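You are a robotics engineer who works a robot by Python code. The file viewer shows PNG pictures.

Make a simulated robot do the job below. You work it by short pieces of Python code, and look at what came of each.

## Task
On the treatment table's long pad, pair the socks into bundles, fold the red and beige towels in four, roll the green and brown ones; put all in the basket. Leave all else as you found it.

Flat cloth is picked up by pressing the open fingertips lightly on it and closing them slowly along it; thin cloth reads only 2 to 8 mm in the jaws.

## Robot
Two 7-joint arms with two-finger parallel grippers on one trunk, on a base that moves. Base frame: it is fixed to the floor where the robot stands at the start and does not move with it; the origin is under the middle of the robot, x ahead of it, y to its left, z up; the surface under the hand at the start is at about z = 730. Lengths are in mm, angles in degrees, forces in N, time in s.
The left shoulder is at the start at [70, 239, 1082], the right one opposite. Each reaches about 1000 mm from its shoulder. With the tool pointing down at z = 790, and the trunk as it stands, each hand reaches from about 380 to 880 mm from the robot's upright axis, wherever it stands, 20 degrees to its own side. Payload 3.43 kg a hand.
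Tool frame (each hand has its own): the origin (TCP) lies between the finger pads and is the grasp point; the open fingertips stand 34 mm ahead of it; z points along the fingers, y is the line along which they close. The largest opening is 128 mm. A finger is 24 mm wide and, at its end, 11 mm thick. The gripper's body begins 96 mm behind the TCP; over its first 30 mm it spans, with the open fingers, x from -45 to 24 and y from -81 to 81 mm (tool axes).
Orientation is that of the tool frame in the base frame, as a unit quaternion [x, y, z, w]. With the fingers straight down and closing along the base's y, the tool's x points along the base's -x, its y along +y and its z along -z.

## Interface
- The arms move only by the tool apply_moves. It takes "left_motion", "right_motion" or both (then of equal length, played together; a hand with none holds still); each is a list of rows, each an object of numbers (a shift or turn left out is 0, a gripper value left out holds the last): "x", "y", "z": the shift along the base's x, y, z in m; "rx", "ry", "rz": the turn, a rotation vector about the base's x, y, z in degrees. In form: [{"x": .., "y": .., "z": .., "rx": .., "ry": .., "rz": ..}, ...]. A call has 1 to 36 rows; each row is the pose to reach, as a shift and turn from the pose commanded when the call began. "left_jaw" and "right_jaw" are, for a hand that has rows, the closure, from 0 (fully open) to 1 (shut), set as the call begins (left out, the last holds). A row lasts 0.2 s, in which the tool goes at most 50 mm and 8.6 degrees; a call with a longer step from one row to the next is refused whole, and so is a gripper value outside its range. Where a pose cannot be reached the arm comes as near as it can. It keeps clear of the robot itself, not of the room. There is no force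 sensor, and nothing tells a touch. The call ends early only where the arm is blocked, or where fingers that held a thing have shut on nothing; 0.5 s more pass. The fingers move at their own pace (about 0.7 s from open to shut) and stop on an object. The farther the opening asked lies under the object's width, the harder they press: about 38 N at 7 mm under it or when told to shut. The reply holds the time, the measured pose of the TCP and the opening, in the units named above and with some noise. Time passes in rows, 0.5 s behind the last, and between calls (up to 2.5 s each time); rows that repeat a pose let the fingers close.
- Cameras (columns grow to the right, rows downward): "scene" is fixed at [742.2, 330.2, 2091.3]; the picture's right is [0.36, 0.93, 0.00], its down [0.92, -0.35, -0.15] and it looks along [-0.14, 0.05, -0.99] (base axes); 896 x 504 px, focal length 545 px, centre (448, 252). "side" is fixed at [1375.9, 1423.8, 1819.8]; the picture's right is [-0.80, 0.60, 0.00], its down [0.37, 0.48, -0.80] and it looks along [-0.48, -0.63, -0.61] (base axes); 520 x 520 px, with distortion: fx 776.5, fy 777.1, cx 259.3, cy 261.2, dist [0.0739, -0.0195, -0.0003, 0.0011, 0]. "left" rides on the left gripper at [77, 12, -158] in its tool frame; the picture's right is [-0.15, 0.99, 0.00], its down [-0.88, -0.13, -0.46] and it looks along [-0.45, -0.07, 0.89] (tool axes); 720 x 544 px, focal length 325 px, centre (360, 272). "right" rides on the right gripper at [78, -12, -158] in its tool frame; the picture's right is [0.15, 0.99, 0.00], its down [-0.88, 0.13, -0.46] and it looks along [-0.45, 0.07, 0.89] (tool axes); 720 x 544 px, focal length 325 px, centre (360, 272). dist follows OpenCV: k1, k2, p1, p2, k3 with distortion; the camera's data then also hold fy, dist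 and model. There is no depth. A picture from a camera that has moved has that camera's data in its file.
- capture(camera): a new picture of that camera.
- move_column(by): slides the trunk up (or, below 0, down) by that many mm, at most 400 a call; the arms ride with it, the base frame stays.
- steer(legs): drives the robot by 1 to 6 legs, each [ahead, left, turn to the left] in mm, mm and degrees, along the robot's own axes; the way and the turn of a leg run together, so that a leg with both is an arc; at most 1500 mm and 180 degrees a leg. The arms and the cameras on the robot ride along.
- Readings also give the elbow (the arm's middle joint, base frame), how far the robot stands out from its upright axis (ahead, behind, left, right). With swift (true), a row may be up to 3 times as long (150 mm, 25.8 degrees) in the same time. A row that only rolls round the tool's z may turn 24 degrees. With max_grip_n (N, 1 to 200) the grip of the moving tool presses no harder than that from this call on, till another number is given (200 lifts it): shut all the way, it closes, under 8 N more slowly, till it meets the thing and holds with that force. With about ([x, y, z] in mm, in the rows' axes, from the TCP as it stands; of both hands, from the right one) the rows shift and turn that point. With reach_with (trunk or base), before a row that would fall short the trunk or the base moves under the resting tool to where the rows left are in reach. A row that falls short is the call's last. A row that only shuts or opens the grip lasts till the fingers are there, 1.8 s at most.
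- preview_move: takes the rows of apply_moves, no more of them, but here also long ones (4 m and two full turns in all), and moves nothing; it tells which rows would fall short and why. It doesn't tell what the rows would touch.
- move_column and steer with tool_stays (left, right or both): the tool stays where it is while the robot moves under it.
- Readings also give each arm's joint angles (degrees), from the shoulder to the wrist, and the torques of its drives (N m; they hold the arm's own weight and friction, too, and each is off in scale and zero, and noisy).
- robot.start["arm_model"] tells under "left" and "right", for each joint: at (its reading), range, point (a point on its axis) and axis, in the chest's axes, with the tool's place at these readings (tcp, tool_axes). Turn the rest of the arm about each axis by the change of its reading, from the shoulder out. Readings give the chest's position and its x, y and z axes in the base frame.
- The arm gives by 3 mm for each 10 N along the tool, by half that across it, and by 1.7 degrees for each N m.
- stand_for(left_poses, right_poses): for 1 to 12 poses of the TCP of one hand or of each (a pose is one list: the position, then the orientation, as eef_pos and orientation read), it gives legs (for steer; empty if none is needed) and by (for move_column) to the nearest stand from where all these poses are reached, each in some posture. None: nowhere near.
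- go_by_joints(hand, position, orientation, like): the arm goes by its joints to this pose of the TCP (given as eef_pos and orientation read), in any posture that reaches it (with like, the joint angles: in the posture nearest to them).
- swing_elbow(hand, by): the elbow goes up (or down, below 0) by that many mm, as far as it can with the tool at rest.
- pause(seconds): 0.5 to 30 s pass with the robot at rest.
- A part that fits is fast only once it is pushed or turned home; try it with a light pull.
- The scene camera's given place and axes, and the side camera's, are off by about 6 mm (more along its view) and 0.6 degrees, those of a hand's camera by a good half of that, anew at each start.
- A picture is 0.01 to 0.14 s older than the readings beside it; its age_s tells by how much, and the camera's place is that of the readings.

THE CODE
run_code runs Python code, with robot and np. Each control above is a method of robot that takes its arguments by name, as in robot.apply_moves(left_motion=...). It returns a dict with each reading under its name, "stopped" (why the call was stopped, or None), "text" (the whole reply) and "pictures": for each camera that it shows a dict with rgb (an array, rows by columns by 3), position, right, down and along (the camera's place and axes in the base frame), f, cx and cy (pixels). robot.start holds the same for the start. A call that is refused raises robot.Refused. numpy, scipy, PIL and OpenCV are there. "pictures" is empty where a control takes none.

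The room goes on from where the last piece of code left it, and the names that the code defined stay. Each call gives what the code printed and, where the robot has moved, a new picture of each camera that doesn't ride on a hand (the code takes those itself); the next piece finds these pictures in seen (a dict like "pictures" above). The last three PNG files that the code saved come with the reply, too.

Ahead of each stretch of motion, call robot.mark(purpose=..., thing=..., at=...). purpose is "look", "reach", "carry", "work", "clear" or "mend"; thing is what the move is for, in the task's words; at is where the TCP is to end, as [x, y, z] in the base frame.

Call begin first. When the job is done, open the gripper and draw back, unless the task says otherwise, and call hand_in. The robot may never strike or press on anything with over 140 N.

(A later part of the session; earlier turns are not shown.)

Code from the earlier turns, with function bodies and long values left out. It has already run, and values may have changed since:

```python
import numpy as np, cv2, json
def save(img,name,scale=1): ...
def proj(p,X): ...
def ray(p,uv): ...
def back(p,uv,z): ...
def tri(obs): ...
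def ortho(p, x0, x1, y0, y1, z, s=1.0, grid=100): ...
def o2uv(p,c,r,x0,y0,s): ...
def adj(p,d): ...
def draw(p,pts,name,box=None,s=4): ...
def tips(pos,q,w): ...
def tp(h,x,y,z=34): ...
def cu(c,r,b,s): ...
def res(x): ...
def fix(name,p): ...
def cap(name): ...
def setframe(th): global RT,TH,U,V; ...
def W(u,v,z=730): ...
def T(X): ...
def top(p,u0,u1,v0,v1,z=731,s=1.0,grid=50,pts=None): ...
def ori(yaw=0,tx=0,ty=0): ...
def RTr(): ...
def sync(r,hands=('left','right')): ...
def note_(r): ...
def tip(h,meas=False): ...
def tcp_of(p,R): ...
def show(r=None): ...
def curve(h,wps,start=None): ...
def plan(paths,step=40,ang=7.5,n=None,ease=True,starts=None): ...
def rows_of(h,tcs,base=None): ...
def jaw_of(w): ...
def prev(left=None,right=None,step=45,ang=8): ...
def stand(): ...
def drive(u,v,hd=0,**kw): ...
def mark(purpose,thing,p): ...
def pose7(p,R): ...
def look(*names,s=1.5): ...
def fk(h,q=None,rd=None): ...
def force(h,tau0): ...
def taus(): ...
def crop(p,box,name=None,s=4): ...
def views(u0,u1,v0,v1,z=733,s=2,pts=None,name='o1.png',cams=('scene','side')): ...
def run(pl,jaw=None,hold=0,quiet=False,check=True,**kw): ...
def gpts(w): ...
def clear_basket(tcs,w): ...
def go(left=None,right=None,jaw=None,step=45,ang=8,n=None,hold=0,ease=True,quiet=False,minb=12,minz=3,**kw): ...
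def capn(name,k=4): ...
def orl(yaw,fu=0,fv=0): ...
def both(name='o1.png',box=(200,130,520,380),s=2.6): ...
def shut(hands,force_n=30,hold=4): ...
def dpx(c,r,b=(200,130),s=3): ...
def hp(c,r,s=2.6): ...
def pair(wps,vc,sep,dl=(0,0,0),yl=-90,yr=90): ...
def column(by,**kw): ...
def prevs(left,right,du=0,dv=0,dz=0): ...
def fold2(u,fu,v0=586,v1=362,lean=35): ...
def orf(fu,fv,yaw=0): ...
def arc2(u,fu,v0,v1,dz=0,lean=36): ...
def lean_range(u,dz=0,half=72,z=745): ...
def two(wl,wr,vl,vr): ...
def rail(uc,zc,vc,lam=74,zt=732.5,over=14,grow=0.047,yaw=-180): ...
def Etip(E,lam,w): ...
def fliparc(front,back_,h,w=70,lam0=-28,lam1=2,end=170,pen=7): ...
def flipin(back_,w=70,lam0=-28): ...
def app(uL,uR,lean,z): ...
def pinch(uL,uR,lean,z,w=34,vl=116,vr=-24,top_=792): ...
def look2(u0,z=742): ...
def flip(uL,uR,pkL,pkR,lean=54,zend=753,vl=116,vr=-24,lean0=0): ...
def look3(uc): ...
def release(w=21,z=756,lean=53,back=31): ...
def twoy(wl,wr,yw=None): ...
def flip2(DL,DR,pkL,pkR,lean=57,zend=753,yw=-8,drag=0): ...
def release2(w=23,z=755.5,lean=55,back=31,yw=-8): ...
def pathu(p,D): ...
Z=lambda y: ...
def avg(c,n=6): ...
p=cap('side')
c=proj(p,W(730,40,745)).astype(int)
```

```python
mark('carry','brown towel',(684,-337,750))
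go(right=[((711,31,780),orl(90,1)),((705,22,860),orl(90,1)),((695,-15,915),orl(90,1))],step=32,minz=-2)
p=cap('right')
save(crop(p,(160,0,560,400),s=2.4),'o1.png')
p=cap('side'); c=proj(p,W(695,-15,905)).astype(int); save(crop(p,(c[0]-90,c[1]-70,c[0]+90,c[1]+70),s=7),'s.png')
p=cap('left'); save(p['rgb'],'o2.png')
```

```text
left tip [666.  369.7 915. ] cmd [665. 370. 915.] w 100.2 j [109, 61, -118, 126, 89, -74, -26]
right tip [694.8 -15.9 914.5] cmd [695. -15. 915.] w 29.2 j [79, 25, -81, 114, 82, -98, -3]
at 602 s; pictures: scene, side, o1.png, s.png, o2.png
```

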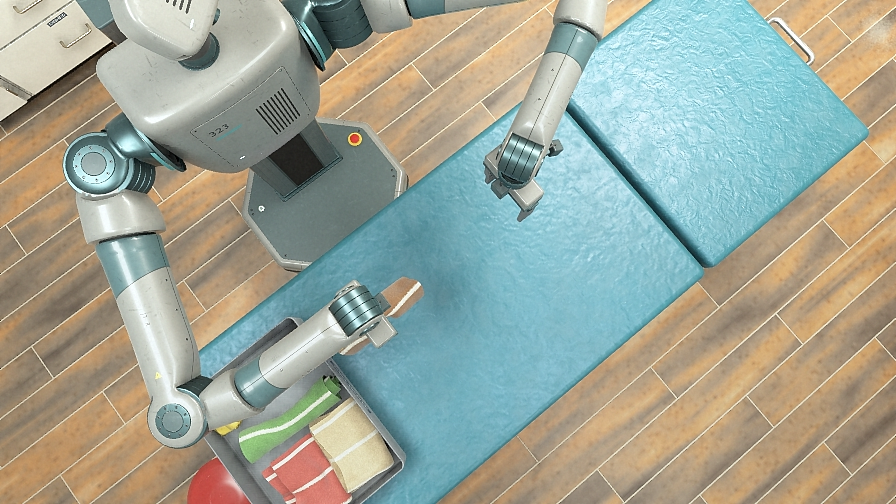

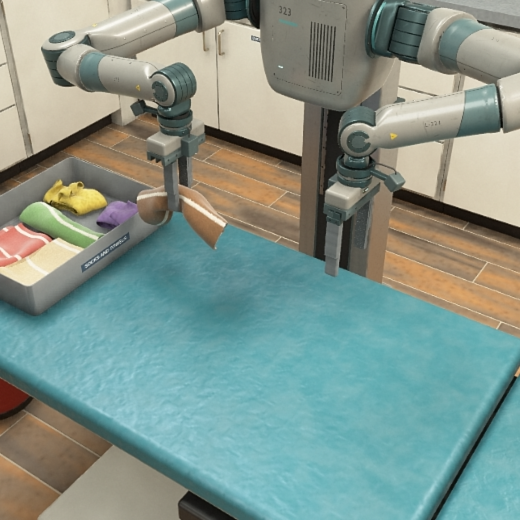

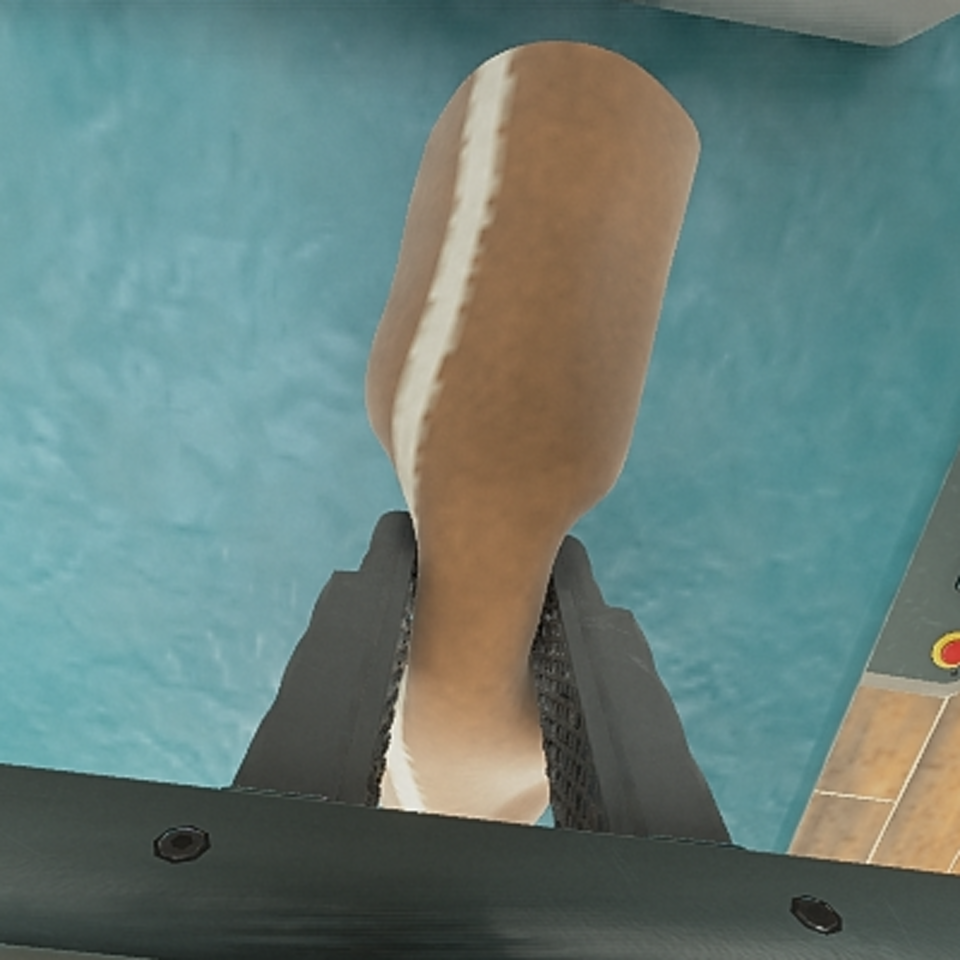

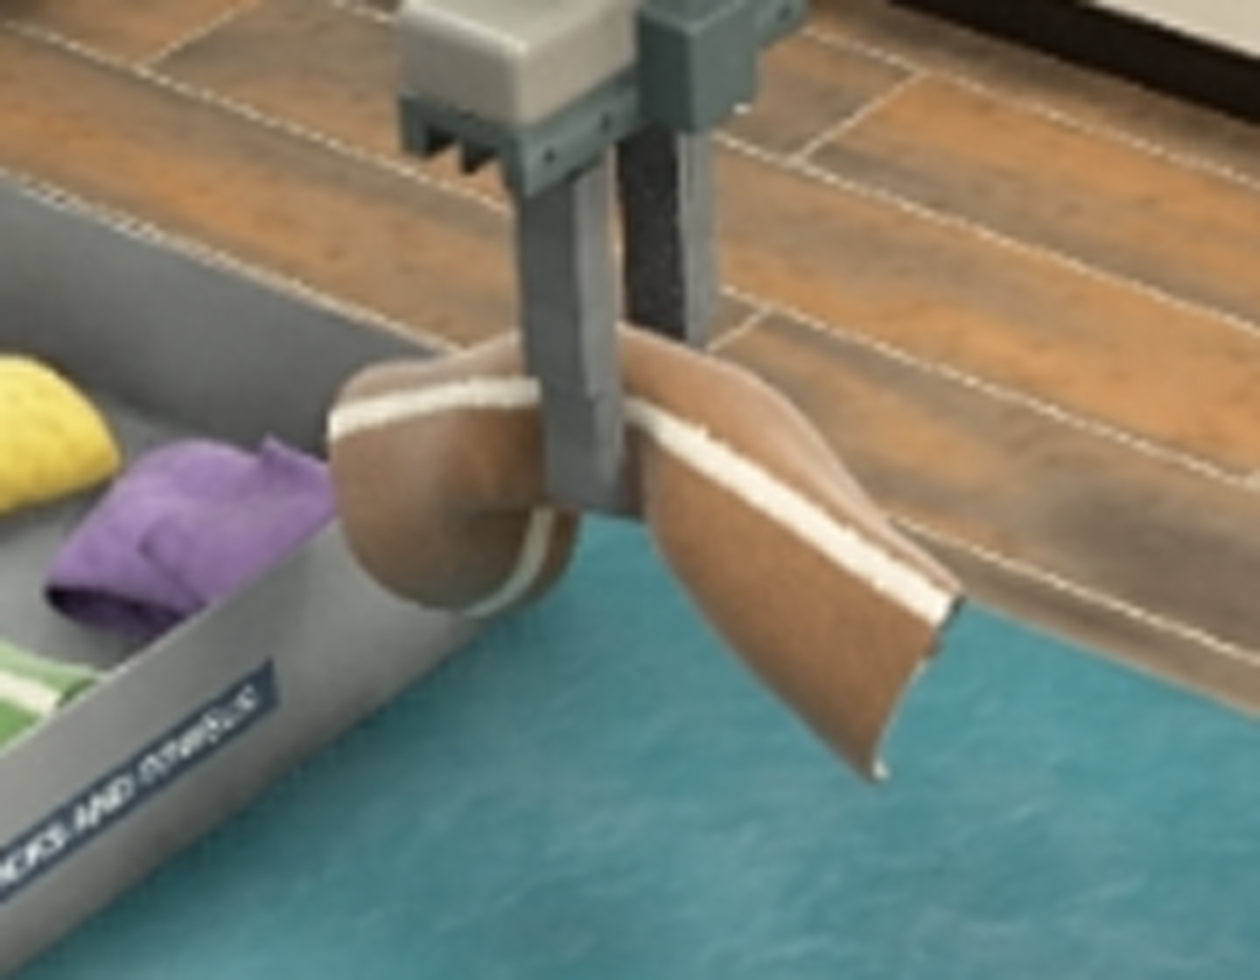

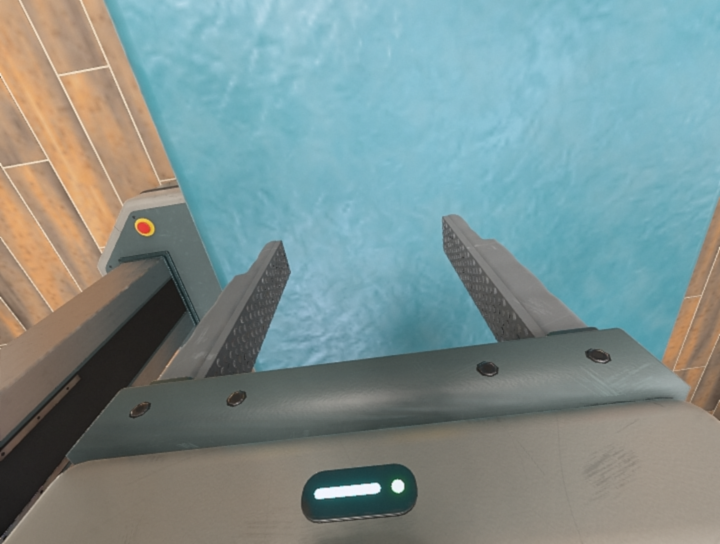

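```python
p=cap('side'); c=proj(p,W(695,-15,905)).astype(int)
for z in (840,850,860,870): print(z,[((proj(p,W(u,v,z))-[c[0]-90,c[1]-70])*7).round() for u,v in((720,85),(730,95),(710,75))])
mark('carry','brown towel',(684,-337,750))
go(right=[((688,-90,936),orl(90,1)),((675,-230,938),orl(90,1)),((664,-325,920),orl(90,1)),((662,-337,865),orl(90,1))],step=38)
p=cap('right')
save(p['rgb'],'o2.png')
ps=avg('scene',2); pd=avg('side',3)
save(np.hstack([top(ps,530,850,-520,-150,820,2.4),top(p,530,850,-520,-150,800,2.4)]),'o1.png')
c=proj(pd,W(740,-335,760)).astype(int); save(crop(pd,(0,c[1]-95,180,c[1]+70),s=6),'s.png')
```

```text
840 [array([853., 814.]), array([859., 842.]), array([846., 787.])]
850 [array([852., 787.]), array([858., 815.]), array([845., 760.])]
860 [array([851., 761.]), array([857., 788.]), array([844., 733.])]
870 [array([849., 733.]), array([856., 761.]), array([843., 706.])]
left tip [666.1 369.3 915.5] cmd [665. 370. 915.] w 100.2 j [109, 61, -118, 126, 89, -74, -27]
right tip [ 661.8 -338.9  864.2] cmd [ 662. -337.  865.] w 29.2 j [70, 68, -78, 121, 80, -88, -39]
at 606 s; pictures: scene, side, o2.png, o1.png, s.png
```

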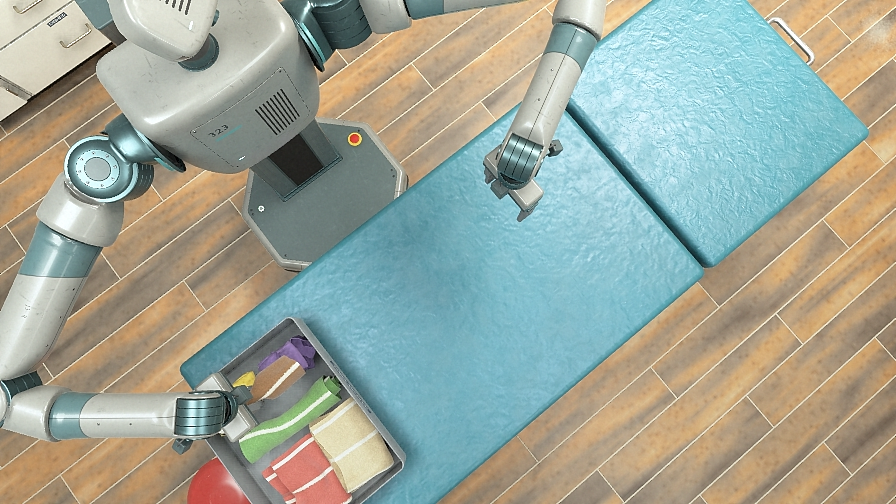

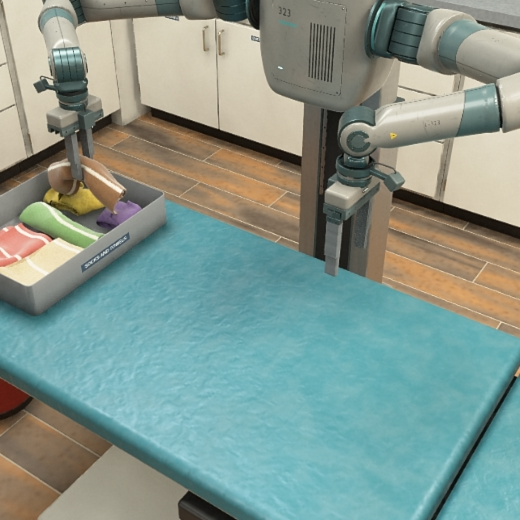

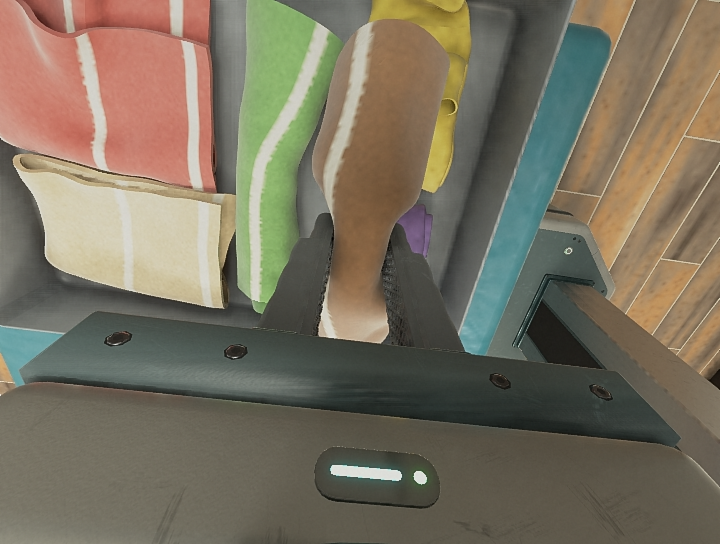

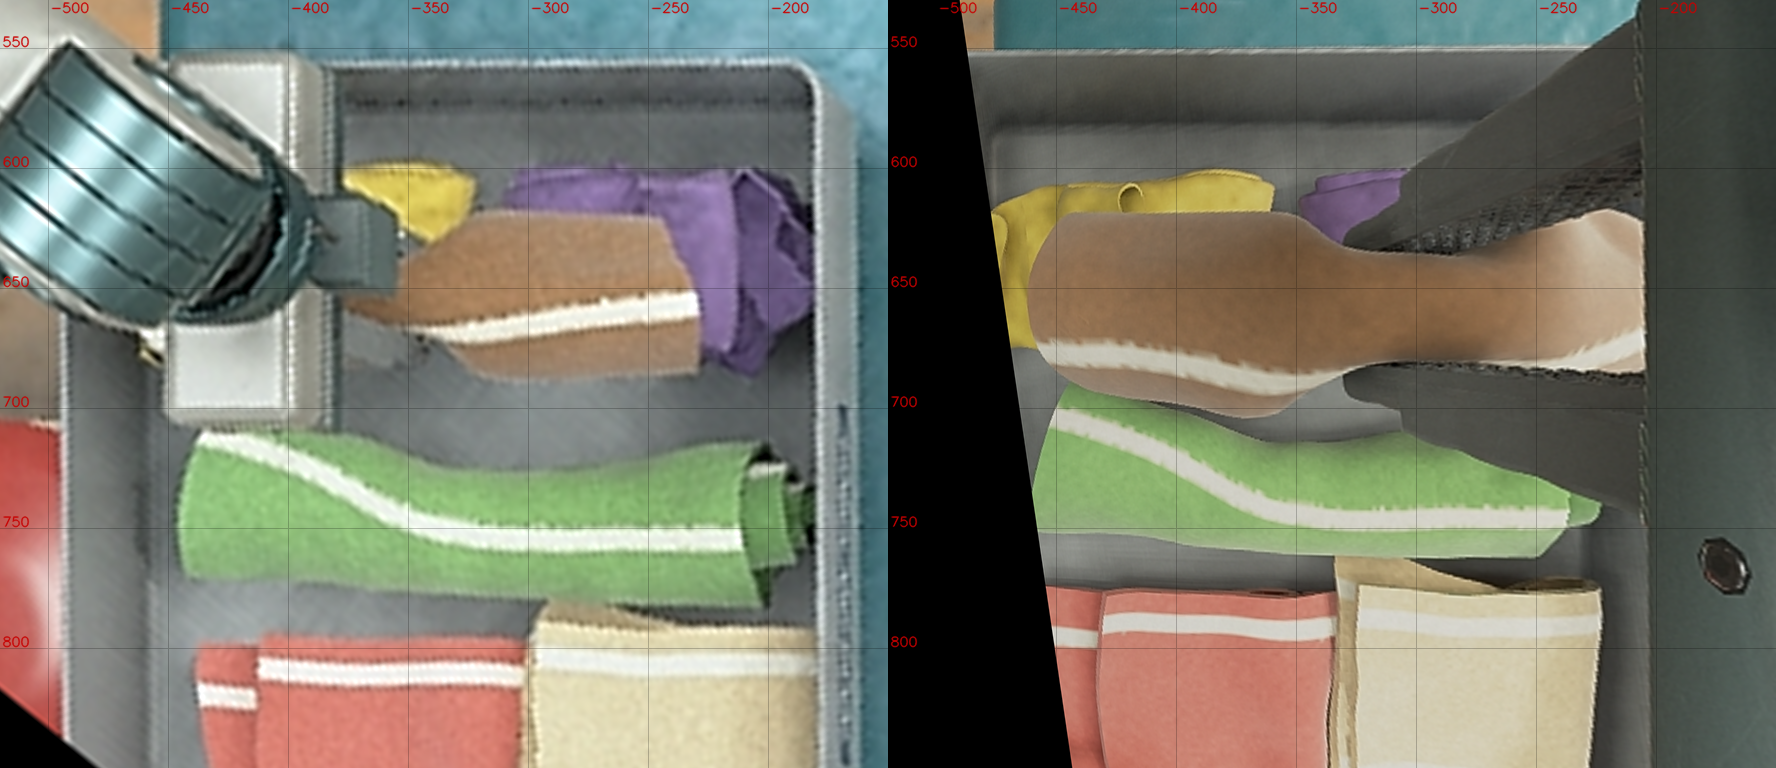

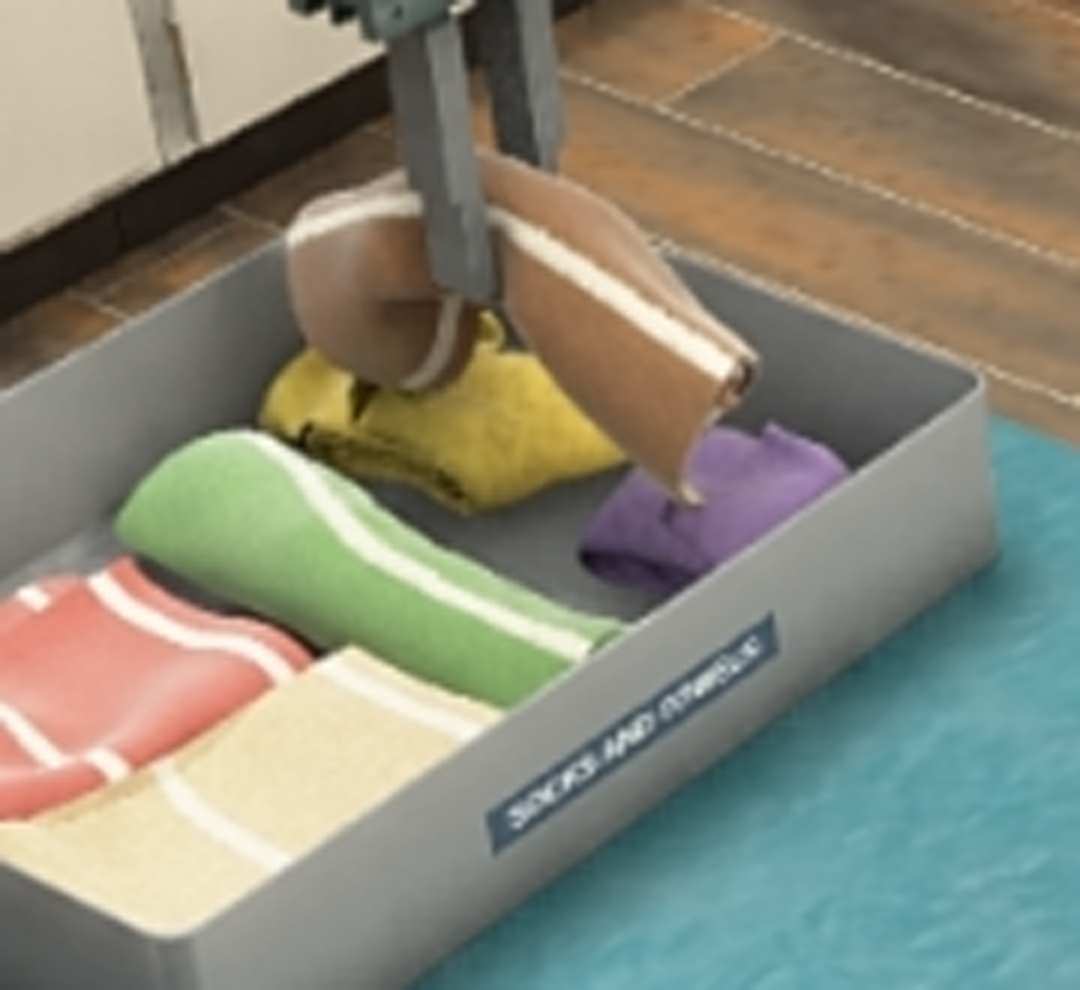

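```python
mark('carry','brown towel',(690,-337,755))
go(right=[((662,-337,830),orl(90,1)),((670,-337,803),orl(90,1)),((682,-337,782),orl(90,1))],step=16)
p=cap('right')
save(p['rgb'],'o2.png')
ps=avg('scene',2); pd=avg('side',3)
save(np.hstack([top(ps,530,850,-520,-150,780,2.4),top(p,530,850,-520,-150,780,2.4)]),'o1.png')
c=proj(pd,W(740,-335,760)).astype(int); save(crop(pd,(0,c[1]-95,180,c[1]+70),s=6),'s.png')
```

```text
left tip [666.1 369.3 915.4] cmd [665. 370. 915.] w 100.2 j [109, 61, -118, 125, 89, -74, -27]
right tip [ 681.4 -337.6  781.4] cmd [ 682. -337.  782.] w 26.9 j [64, 64, -82, 113, 72, -80, -41]
at 609 s; pictures: scene, side, o2.png, o1.png, s.png
```

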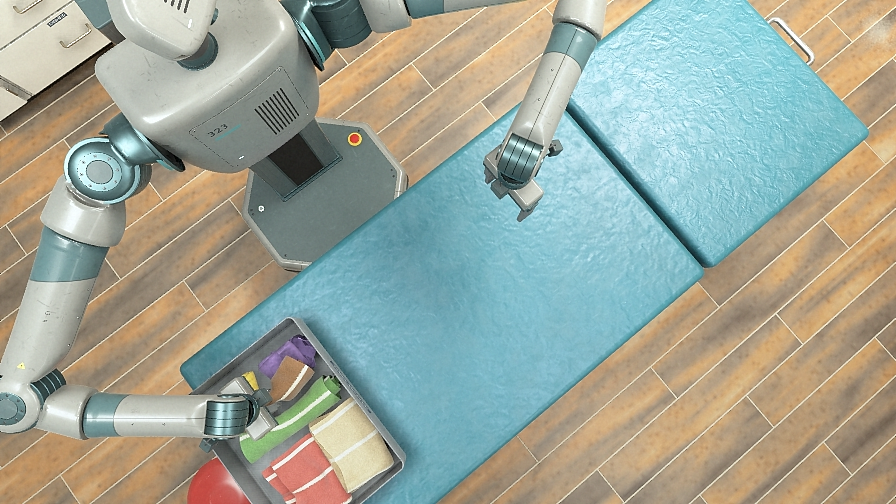

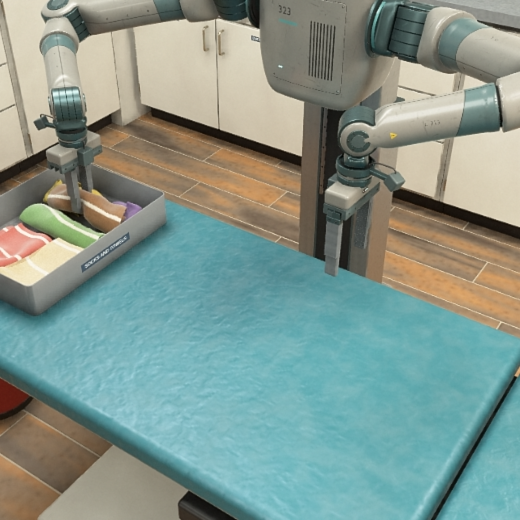

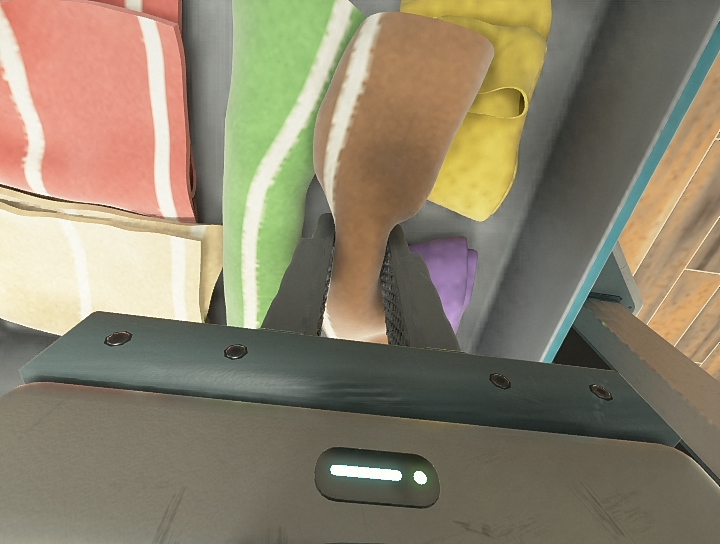

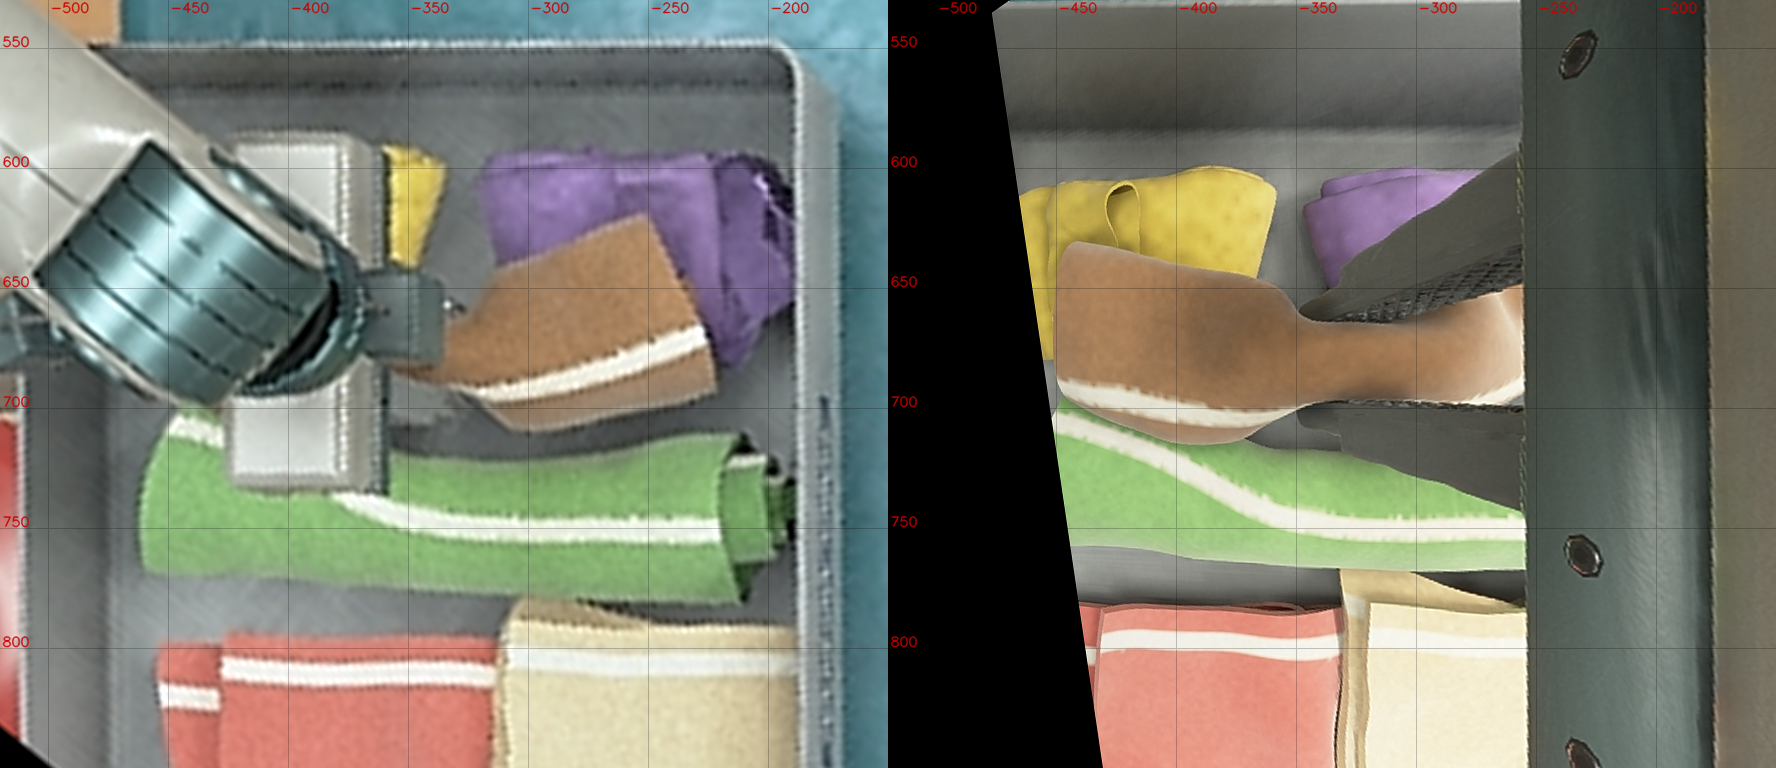

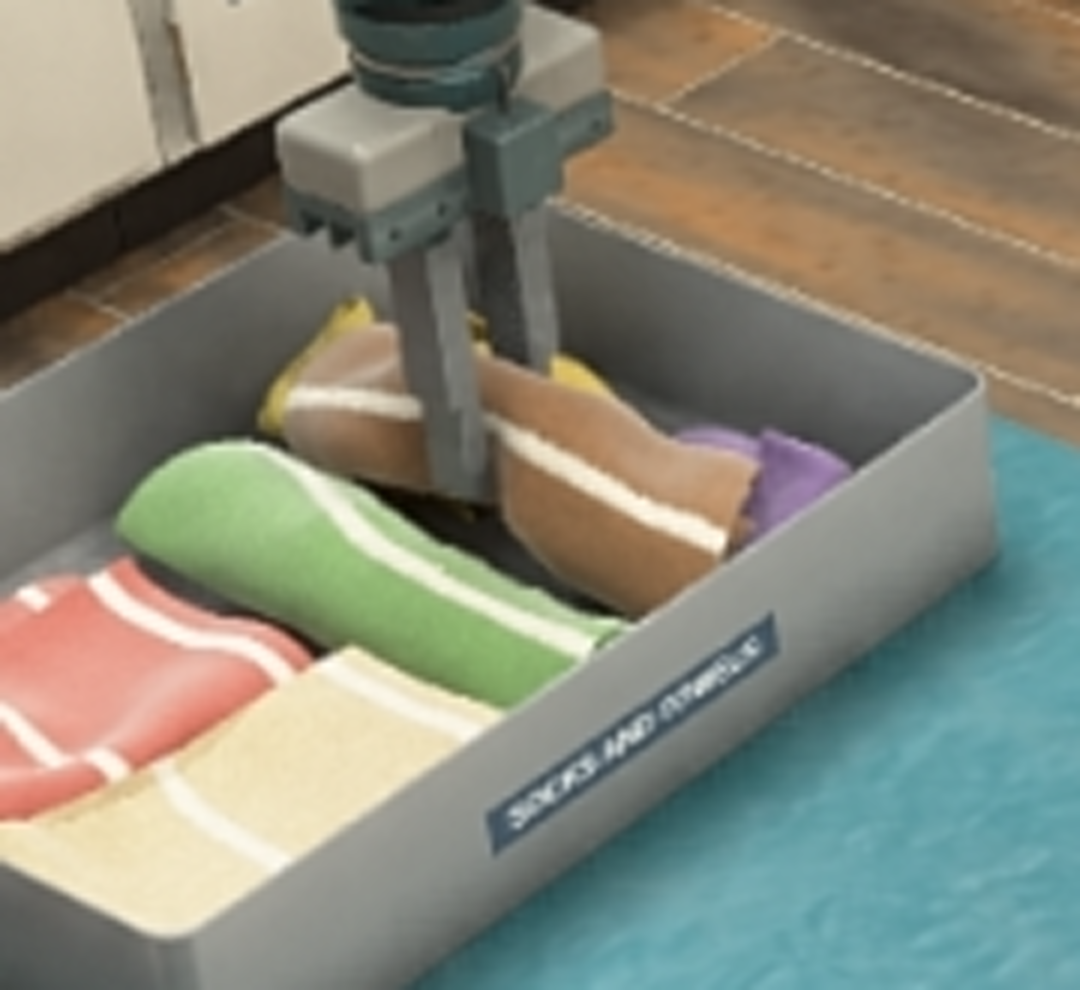

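```python
mark('carry','brown towel',(685,-337,754))
go(right=[((685,-337,766),orl(90,1)),((685,-337,754),orl(90,1))],step=12,quiet=True)
mark('clear','brown towel',(678,-337,754))
go(right=[((678,-337,754),orl(90,1))],n=2,hold=2,jaw={'right':72})
p=cap('right')
save(p['rgb'],'o2.png')
ps=avg('scene',2); pd=avg('side',3)
save(np.hstack([top(ps,530,850,-520,-150,775,2.4),top(p,530,850,-520,-150,775,2.4)]),'o1.png')
c=proj(pd,W(740,-335,760)).astype(int); save(crop(pd,(0,c[1]-95,180,c[1]+70),s=6),'s.png')
```

```text
left tip [666.  369.3 915.5] cmd [665. 370. 915.] w 100.2 j [109, 61, -118, 125, 89, -74, -27]
right tip [ 677.9 -337.6  753.6] cmd [ 678. -337.  754.] w 71.8 j [61, 64, -83, 112, 70, -77, -41]
at 611 s; pictures: scene, side, o2.png, o1.png, s.png
```

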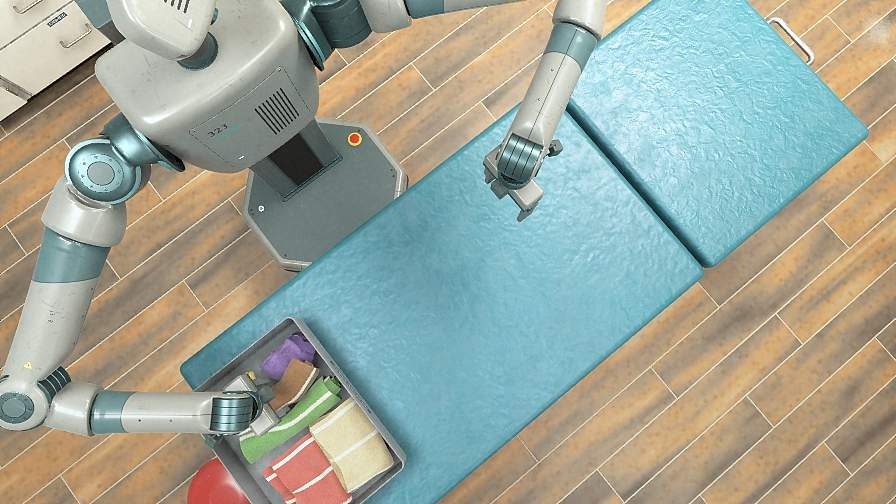

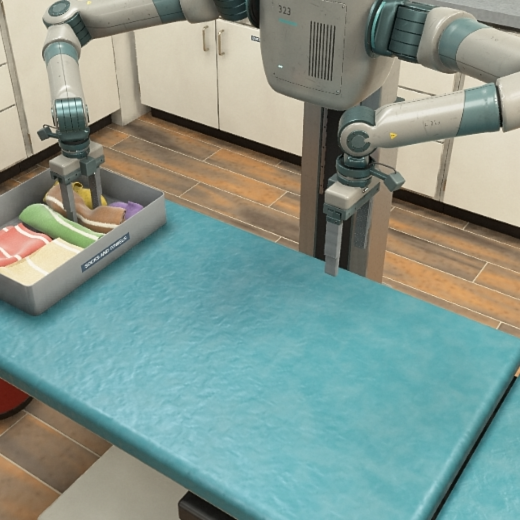

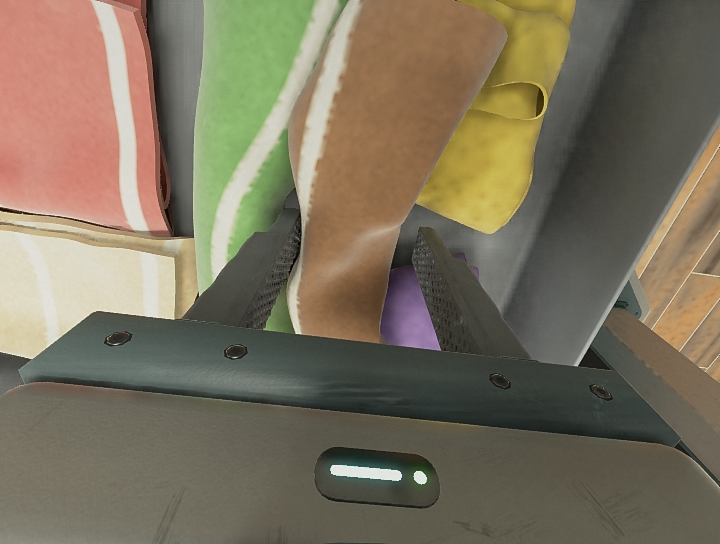

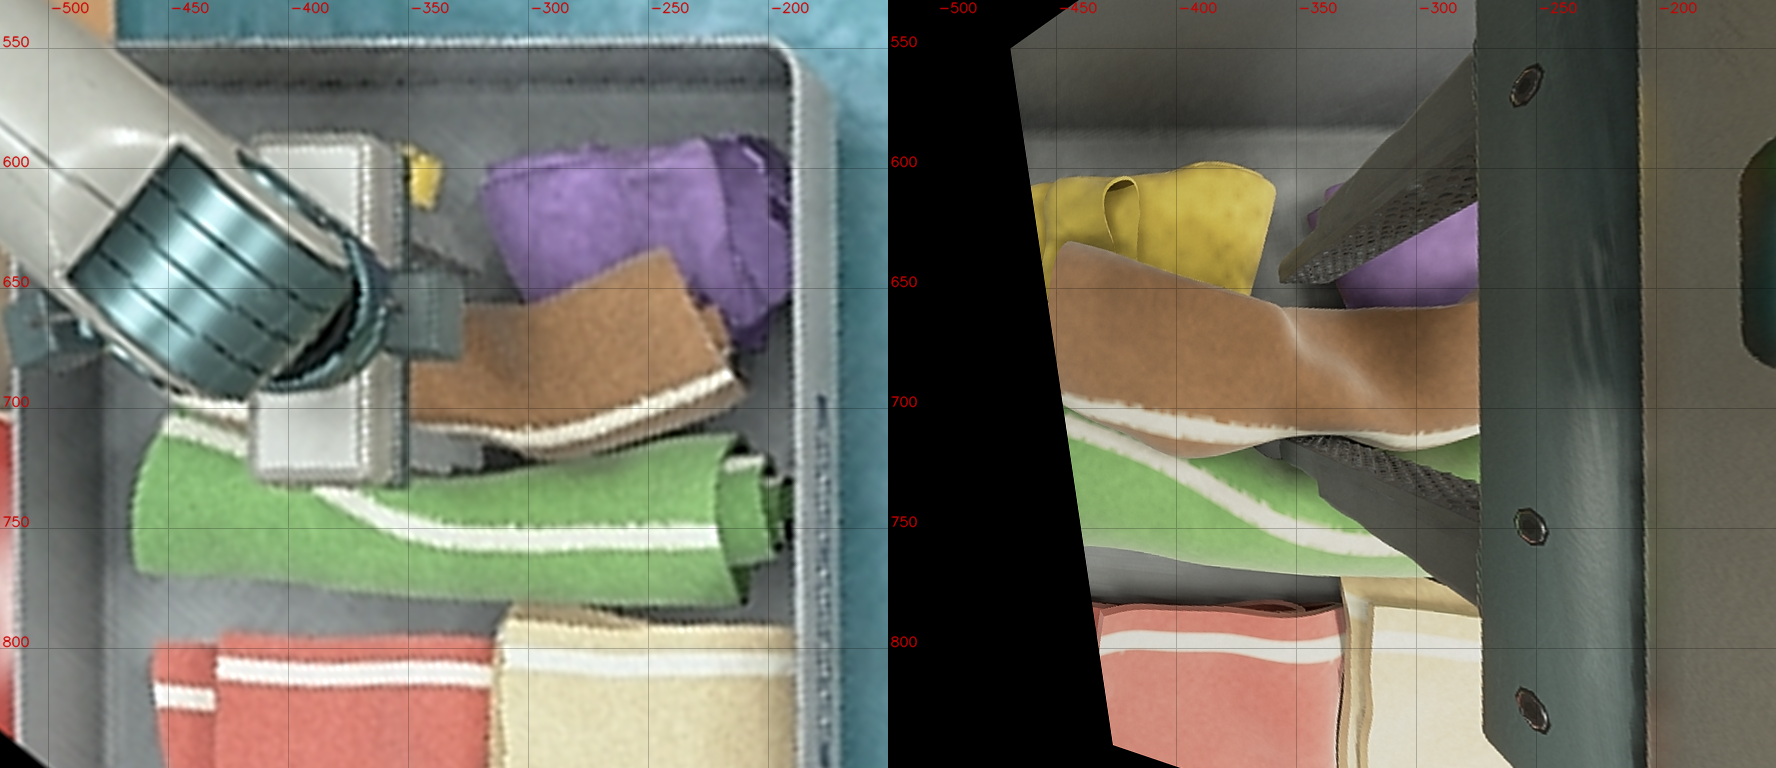

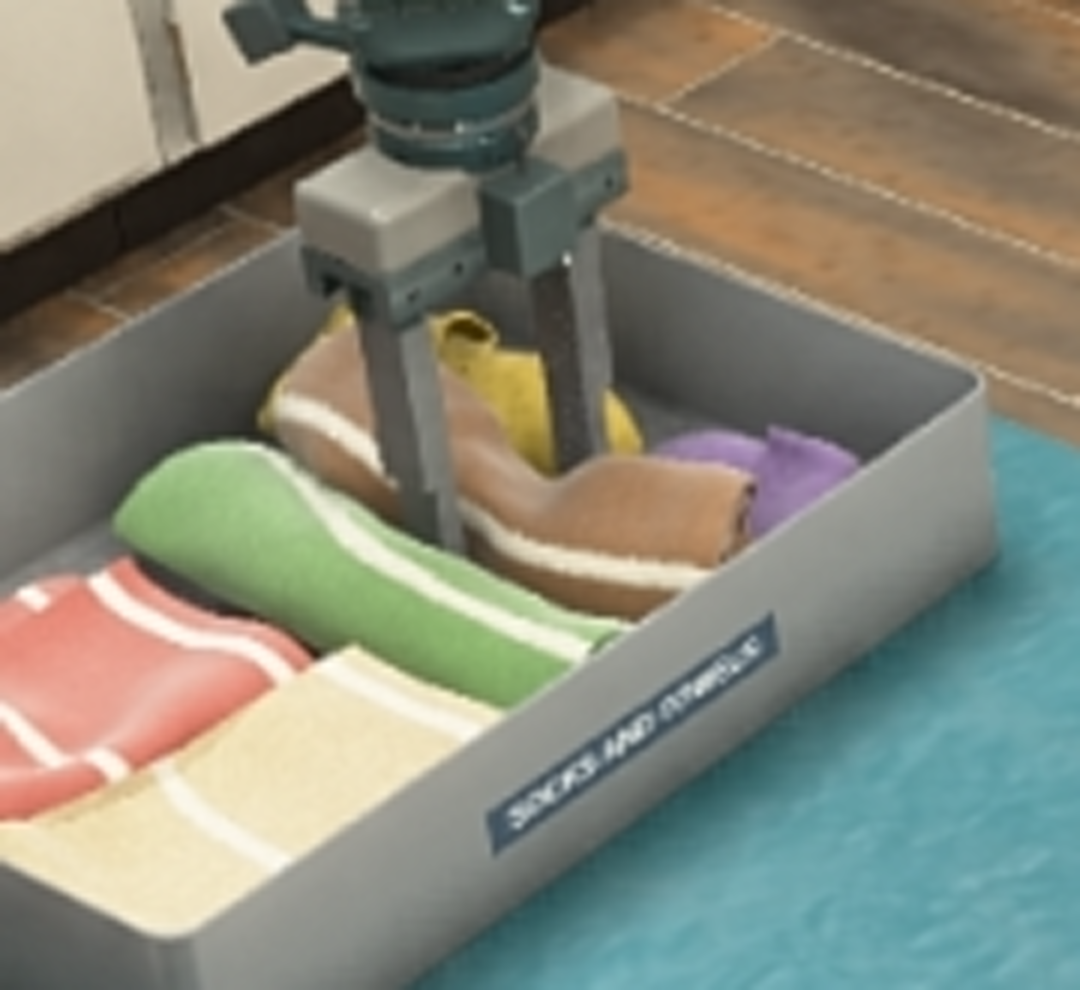

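```python
mark('clear','brown towel',(678,-325,880))
go(right=[((680,-337,775),orl(90,1)),((680,-337,815),orl(90,1)),((678,-325,880),orl(90,1))],step=22)
p=avg('right',2)
save(p['rgb'],'o2.png')
ps=avg('scene',3); pd=avg('side',4)
save(np.hstack([top(ps,530,850,-520,-150,770,2.4),top(p,530,850,-520,-150,770,2.4)]),'o1.png')
c=proj(pd,W(740,-335,760)).astype(int); save(crop(pd,(0,c[1]-95,180,c[1]+70),s=6),'s.png')
```

```text
left tip [666.1 369.3 915.4] cmd [665. 370. 915.] w 100.2 j [109, 61, -118, 125, 89, -74, -27]
right tip [ 677.8 -325.7  879.3] cmd [ 678. -325.  880.] w 71.8 j [72, 66, -78, 119, 81, -89, -38]
at 613 s; pictures: scene, side, o2.png, o1.png, s.png
```

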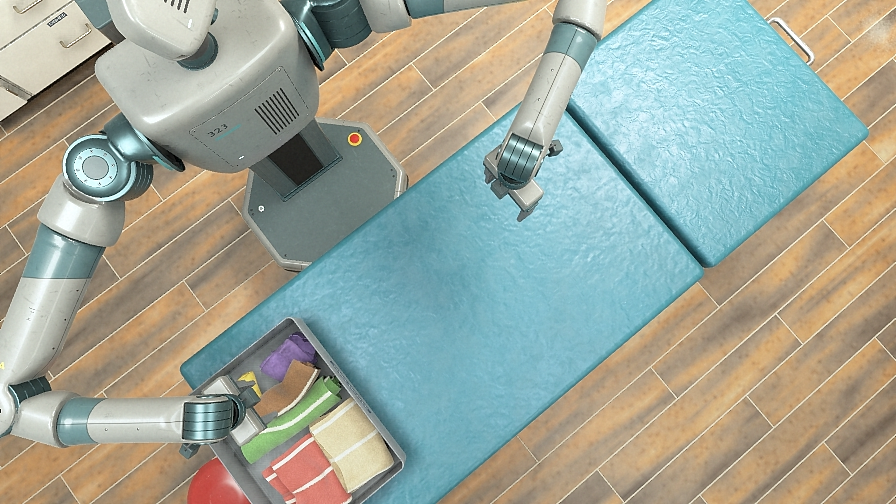

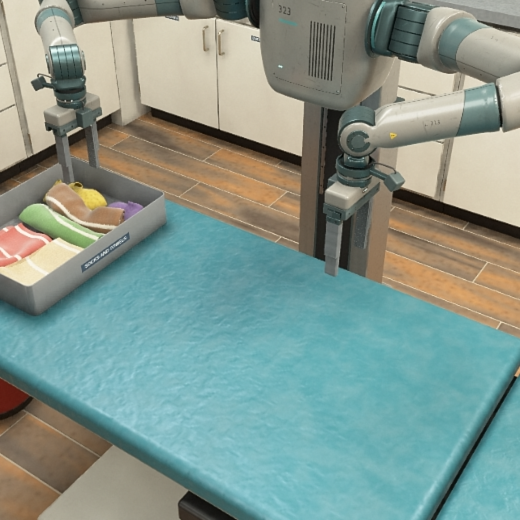

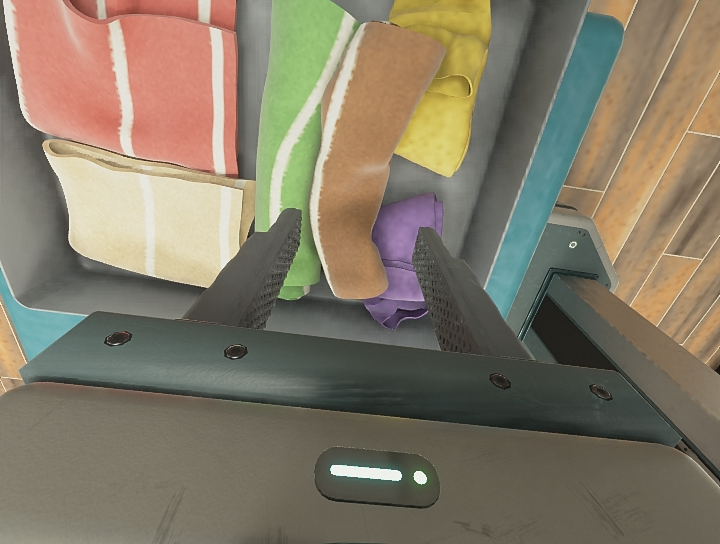

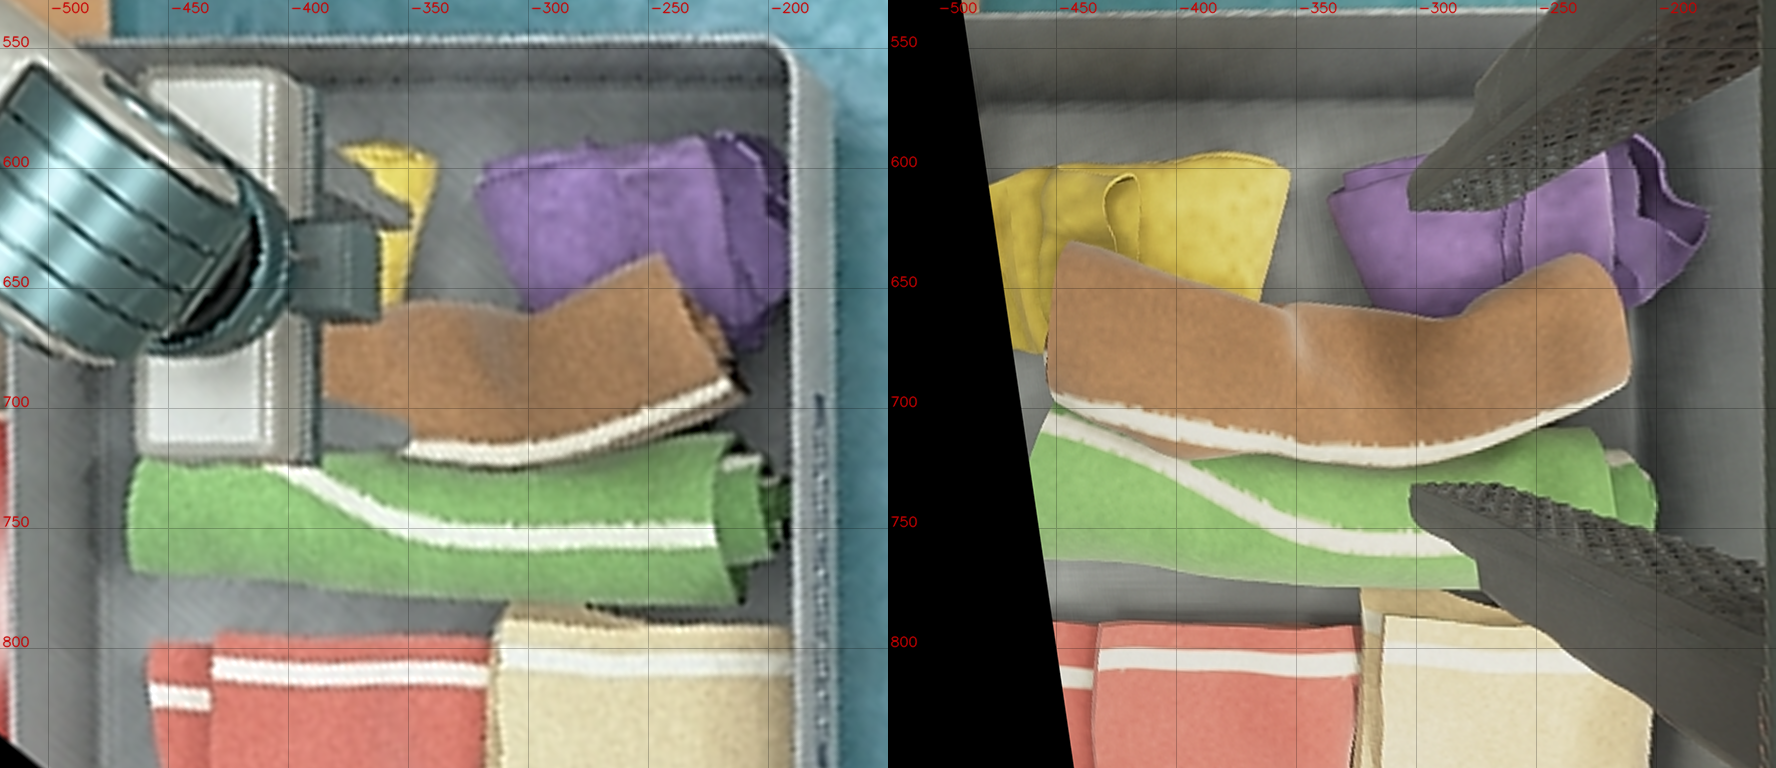

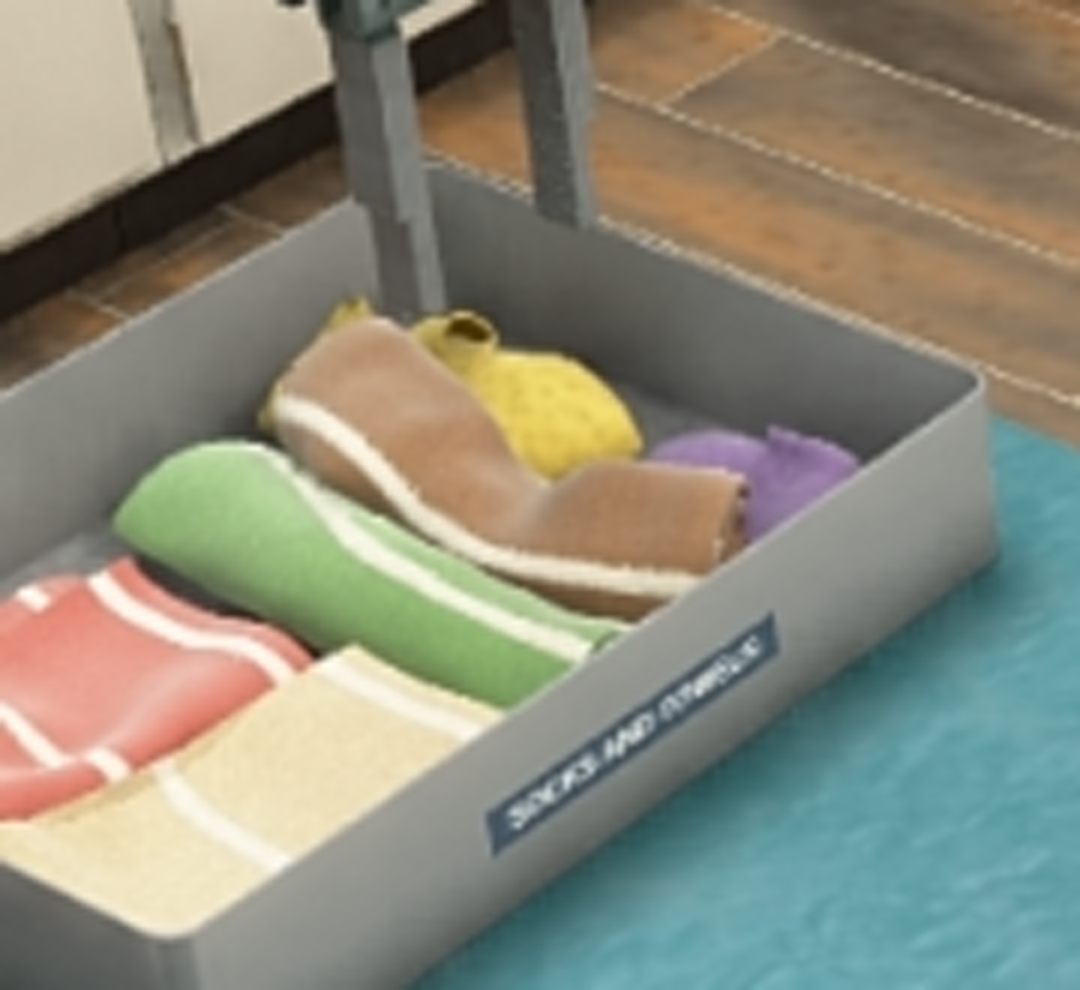

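```python
print('scene',T(np.array(ps['position'])).round(),'side',T(np.array(pd['position'])).round(),'hand',T(np.array(p['position'])).round())
save(np.hstack([top(ps,760,1000,-490,-170,755,2.8,25),top(p,760,1000,-490,-170,755,2.8,25)]),'o1.png')
save(np.hstack([top(pd,600,1000,-500,-170,755,2.8,25)]),'o2.png')
def tri(obs):
    from scipy.optimize import least_squares
    f=lambda x:np.concatenate([proj(q,W(*x))-np.array(px) for q,px in obs])
    r=least_squares(f,[700,-330,770]); return r.x.round(1),r.fun.round(1)
c=proj(pd,W(740,-335,760)).astype(int); sd=lambda x,y:(x/6-0.5,c[1]-95+y/6-0.5)
print('left end stripe',tri([(ps,proj(ps,W(689,-217,770))),(pd,sd(735,585))]))
print('left end front',tri([(ps,proj(ps,W(637,-246,770))),(pd,sd(742,478))]))
print('right end stripe',tri([(p,proj(p,W(695,-452,770))),(pd,sd(277,405))]))
print('right end front',tri([(p,proj(p,W(631,-443,770))),(pd,sd(375,318))]))
print('mid stripe',tri([(p,proj(p,W(718,-330,770))),(pd,sd(490,555))]))
```

```text
scene [ 811.   78. 2102.] side [1749.  905. 1818.] hand [ 686. -399. 1070.]
left end stripe (array([ 686.4, -213.2,  773.6]), array([ 0.3, -1.8, -1.8,  0. ]))
left end front (array([ 640.1, -242.5,  787.7]), array([-0.1,  0.5,  0.5, -0. ]))
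right end stripe (array([ 694.9, -451.1,  775. ]), array([-0. , -0. ,  0.1, -0. ]))
right end front (array([ 635.9, -439.9,  793.5]), array([-0.7, -0.7,  3.3, -0.8]))
mid stripe (array([ 717.9, -326.3,  758.3]), array([ 1.3,  1.3, -4.5,  1.1]))
at 613 s; pictures: o1.png, o2.png
```

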